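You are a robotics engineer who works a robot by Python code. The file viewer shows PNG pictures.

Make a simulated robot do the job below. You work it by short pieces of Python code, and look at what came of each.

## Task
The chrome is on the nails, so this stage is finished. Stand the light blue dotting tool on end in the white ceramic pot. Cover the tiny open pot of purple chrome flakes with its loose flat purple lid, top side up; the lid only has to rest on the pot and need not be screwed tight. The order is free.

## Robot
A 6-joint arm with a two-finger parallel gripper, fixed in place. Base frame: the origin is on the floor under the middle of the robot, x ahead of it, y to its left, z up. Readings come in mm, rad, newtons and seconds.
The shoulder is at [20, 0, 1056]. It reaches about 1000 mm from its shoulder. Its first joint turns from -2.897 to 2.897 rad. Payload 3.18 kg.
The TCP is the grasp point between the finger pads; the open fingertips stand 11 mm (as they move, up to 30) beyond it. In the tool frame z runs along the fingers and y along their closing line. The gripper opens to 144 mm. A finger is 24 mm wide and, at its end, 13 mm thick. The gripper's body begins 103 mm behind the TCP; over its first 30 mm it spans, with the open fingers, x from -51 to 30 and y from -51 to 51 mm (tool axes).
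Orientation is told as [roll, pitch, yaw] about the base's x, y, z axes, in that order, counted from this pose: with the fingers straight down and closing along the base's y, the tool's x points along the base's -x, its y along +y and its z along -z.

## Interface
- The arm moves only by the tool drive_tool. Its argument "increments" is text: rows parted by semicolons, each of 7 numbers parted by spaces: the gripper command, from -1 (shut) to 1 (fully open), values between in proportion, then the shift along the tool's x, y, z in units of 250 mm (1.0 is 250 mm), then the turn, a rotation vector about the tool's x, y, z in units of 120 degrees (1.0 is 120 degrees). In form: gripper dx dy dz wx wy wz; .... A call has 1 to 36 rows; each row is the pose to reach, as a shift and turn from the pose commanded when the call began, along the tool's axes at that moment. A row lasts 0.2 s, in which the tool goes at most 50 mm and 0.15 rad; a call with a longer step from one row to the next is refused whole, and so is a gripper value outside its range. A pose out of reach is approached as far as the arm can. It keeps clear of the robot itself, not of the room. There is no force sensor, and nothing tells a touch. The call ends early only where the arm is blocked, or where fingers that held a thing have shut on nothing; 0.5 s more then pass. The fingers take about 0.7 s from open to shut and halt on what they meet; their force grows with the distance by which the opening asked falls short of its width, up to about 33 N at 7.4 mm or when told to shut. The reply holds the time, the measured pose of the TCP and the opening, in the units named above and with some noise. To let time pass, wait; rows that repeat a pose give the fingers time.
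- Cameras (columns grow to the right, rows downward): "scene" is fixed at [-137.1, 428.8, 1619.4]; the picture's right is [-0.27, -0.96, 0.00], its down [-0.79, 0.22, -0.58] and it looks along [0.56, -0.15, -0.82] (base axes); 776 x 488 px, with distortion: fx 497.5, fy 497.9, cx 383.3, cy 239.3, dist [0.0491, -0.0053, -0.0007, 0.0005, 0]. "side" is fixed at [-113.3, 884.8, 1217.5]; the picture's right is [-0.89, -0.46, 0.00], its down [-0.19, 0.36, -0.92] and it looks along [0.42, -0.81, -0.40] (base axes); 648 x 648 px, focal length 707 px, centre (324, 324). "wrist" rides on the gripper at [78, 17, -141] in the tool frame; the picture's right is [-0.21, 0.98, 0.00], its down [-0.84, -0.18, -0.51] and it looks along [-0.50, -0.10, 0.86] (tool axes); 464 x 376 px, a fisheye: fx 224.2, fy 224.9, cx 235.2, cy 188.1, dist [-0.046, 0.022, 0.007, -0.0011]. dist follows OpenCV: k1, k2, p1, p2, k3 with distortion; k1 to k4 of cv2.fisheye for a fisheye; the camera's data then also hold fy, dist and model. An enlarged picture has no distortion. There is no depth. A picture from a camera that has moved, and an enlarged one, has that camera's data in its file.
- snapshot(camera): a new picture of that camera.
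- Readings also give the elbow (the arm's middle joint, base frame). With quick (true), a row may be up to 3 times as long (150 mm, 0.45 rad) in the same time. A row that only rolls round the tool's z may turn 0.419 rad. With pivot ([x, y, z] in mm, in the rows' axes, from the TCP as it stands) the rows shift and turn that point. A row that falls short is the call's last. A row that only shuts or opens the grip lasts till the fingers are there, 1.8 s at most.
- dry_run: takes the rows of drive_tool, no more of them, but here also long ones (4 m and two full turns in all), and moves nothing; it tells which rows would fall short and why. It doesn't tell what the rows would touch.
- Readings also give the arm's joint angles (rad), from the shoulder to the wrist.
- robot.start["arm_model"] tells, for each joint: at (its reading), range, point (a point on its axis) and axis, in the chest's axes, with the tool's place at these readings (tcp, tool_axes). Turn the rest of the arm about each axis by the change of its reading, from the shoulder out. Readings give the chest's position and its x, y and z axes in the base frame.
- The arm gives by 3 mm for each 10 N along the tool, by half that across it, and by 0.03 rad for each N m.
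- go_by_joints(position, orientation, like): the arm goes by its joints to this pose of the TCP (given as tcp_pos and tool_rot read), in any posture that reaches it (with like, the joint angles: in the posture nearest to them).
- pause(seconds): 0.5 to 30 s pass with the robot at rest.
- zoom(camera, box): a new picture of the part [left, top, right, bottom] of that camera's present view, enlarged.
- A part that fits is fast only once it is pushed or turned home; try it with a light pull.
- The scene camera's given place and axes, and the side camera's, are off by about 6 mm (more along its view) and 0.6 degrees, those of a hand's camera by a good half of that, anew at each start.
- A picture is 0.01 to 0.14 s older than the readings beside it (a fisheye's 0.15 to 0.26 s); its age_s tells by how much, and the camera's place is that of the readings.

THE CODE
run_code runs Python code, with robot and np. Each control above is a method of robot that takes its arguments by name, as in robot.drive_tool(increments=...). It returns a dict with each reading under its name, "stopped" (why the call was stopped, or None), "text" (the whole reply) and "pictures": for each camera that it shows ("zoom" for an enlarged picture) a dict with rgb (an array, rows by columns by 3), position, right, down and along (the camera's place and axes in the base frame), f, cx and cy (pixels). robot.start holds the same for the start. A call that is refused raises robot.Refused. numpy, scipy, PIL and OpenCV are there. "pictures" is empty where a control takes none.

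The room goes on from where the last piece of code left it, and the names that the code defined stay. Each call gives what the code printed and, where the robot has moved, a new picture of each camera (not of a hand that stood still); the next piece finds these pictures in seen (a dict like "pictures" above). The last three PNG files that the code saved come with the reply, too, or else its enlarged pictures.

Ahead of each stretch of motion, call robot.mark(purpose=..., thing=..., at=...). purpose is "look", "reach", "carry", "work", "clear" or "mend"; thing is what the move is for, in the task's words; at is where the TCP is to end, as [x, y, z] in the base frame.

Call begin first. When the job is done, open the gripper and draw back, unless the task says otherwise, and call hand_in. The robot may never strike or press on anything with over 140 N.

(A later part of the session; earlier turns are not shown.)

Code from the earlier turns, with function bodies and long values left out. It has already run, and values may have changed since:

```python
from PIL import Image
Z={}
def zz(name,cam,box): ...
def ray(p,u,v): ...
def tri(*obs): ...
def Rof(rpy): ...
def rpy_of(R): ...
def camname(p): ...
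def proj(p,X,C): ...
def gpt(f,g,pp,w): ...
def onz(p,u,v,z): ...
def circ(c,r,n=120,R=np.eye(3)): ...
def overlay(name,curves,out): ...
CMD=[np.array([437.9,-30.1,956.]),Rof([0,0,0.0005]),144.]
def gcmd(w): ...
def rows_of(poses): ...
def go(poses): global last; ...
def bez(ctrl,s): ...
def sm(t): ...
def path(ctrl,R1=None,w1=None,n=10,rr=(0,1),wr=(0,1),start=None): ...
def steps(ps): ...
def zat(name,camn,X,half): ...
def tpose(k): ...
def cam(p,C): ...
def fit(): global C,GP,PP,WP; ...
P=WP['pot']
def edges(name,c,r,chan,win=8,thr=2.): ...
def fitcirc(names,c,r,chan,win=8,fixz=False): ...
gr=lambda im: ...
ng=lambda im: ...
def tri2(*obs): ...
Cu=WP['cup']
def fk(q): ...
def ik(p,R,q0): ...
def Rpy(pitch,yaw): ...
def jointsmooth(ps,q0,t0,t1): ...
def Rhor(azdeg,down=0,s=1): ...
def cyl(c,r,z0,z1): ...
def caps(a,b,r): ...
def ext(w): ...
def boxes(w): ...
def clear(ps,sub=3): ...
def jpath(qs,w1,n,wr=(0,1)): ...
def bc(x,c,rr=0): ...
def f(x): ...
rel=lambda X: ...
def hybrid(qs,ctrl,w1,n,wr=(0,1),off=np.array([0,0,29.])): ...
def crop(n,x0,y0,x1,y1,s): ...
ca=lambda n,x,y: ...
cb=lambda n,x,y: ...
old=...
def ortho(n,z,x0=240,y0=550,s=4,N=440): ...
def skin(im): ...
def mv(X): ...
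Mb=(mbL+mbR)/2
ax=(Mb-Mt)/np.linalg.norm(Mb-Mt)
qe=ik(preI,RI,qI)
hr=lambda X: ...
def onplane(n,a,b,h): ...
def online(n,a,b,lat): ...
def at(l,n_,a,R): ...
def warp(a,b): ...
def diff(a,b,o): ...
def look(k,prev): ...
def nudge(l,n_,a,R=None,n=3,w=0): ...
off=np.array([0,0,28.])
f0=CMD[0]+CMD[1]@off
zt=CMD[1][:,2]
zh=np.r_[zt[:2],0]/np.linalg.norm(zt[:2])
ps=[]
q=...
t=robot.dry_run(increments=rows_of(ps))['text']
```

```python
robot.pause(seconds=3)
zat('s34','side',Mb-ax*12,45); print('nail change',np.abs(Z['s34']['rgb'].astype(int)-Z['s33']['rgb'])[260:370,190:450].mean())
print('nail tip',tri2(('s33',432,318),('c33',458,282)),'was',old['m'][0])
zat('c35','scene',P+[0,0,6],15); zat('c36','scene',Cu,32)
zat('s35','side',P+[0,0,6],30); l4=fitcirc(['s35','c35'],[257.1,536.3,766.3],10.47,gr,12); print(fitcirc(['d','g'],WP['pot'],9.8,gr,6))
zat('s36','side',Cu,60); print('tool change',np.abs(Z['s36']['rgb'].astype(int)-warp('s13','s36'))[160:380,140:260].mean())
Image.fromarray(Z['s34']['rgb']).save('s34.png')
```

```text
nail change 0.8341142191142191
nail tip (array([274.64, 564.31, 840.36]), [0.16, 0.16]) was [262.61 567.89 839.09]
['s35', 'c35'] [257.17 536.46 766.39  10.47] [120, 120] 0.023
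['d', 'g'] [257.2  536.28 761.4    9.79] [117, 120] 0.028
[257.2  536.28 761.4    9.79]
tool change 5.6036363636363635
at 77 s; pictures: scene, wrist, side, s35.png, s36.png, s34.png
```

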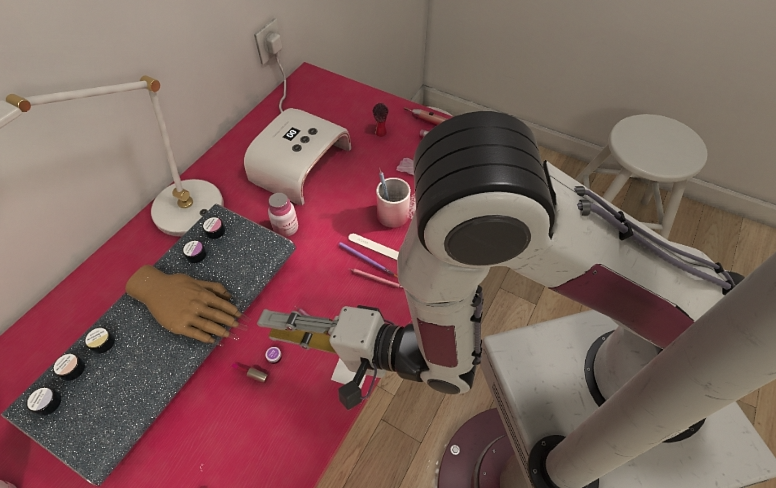

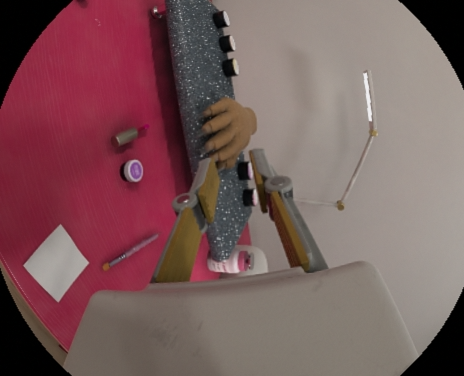

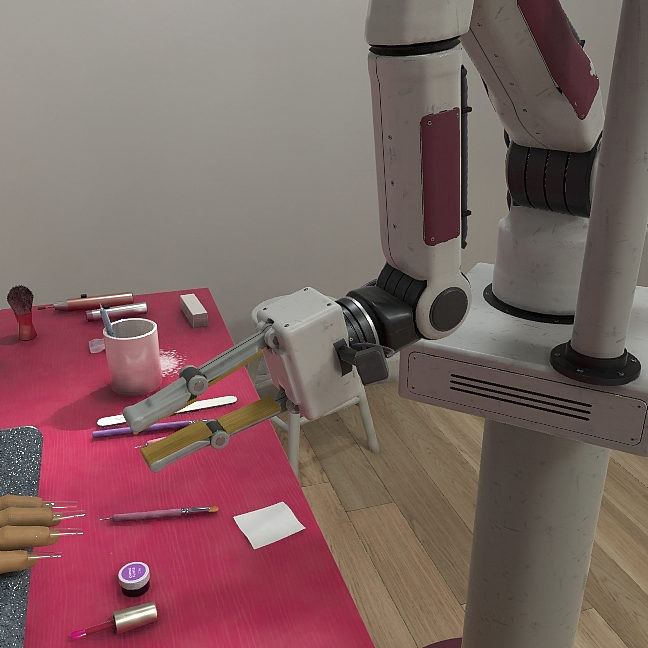

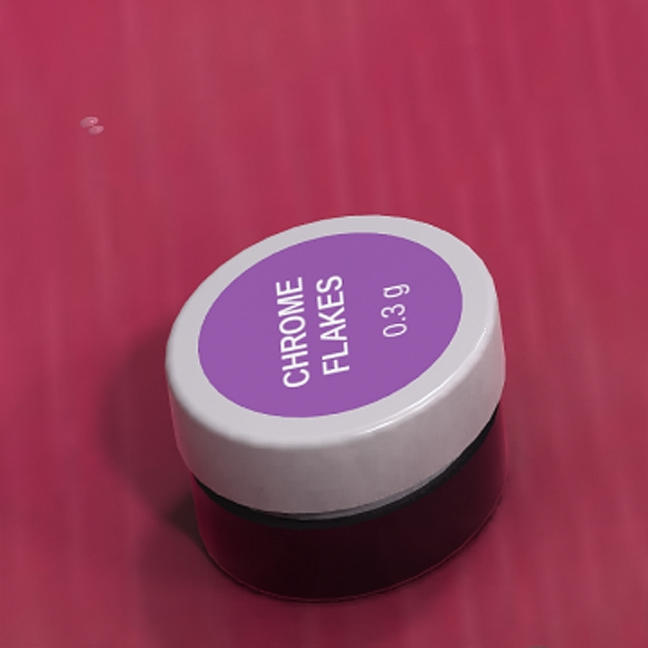

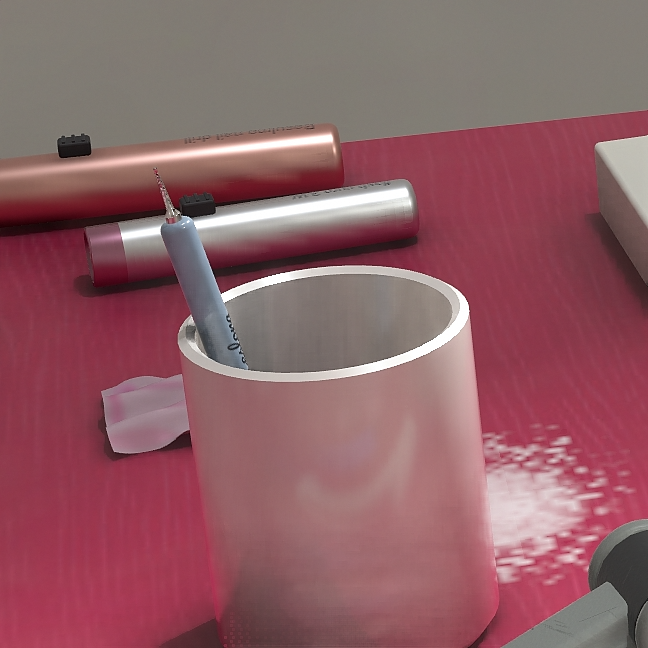

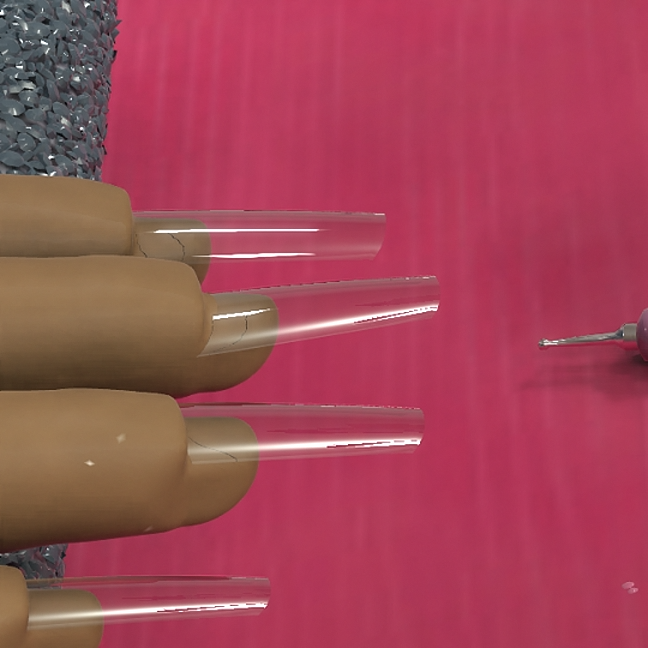

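Request:
hand_in()

```text
Handed in.
```

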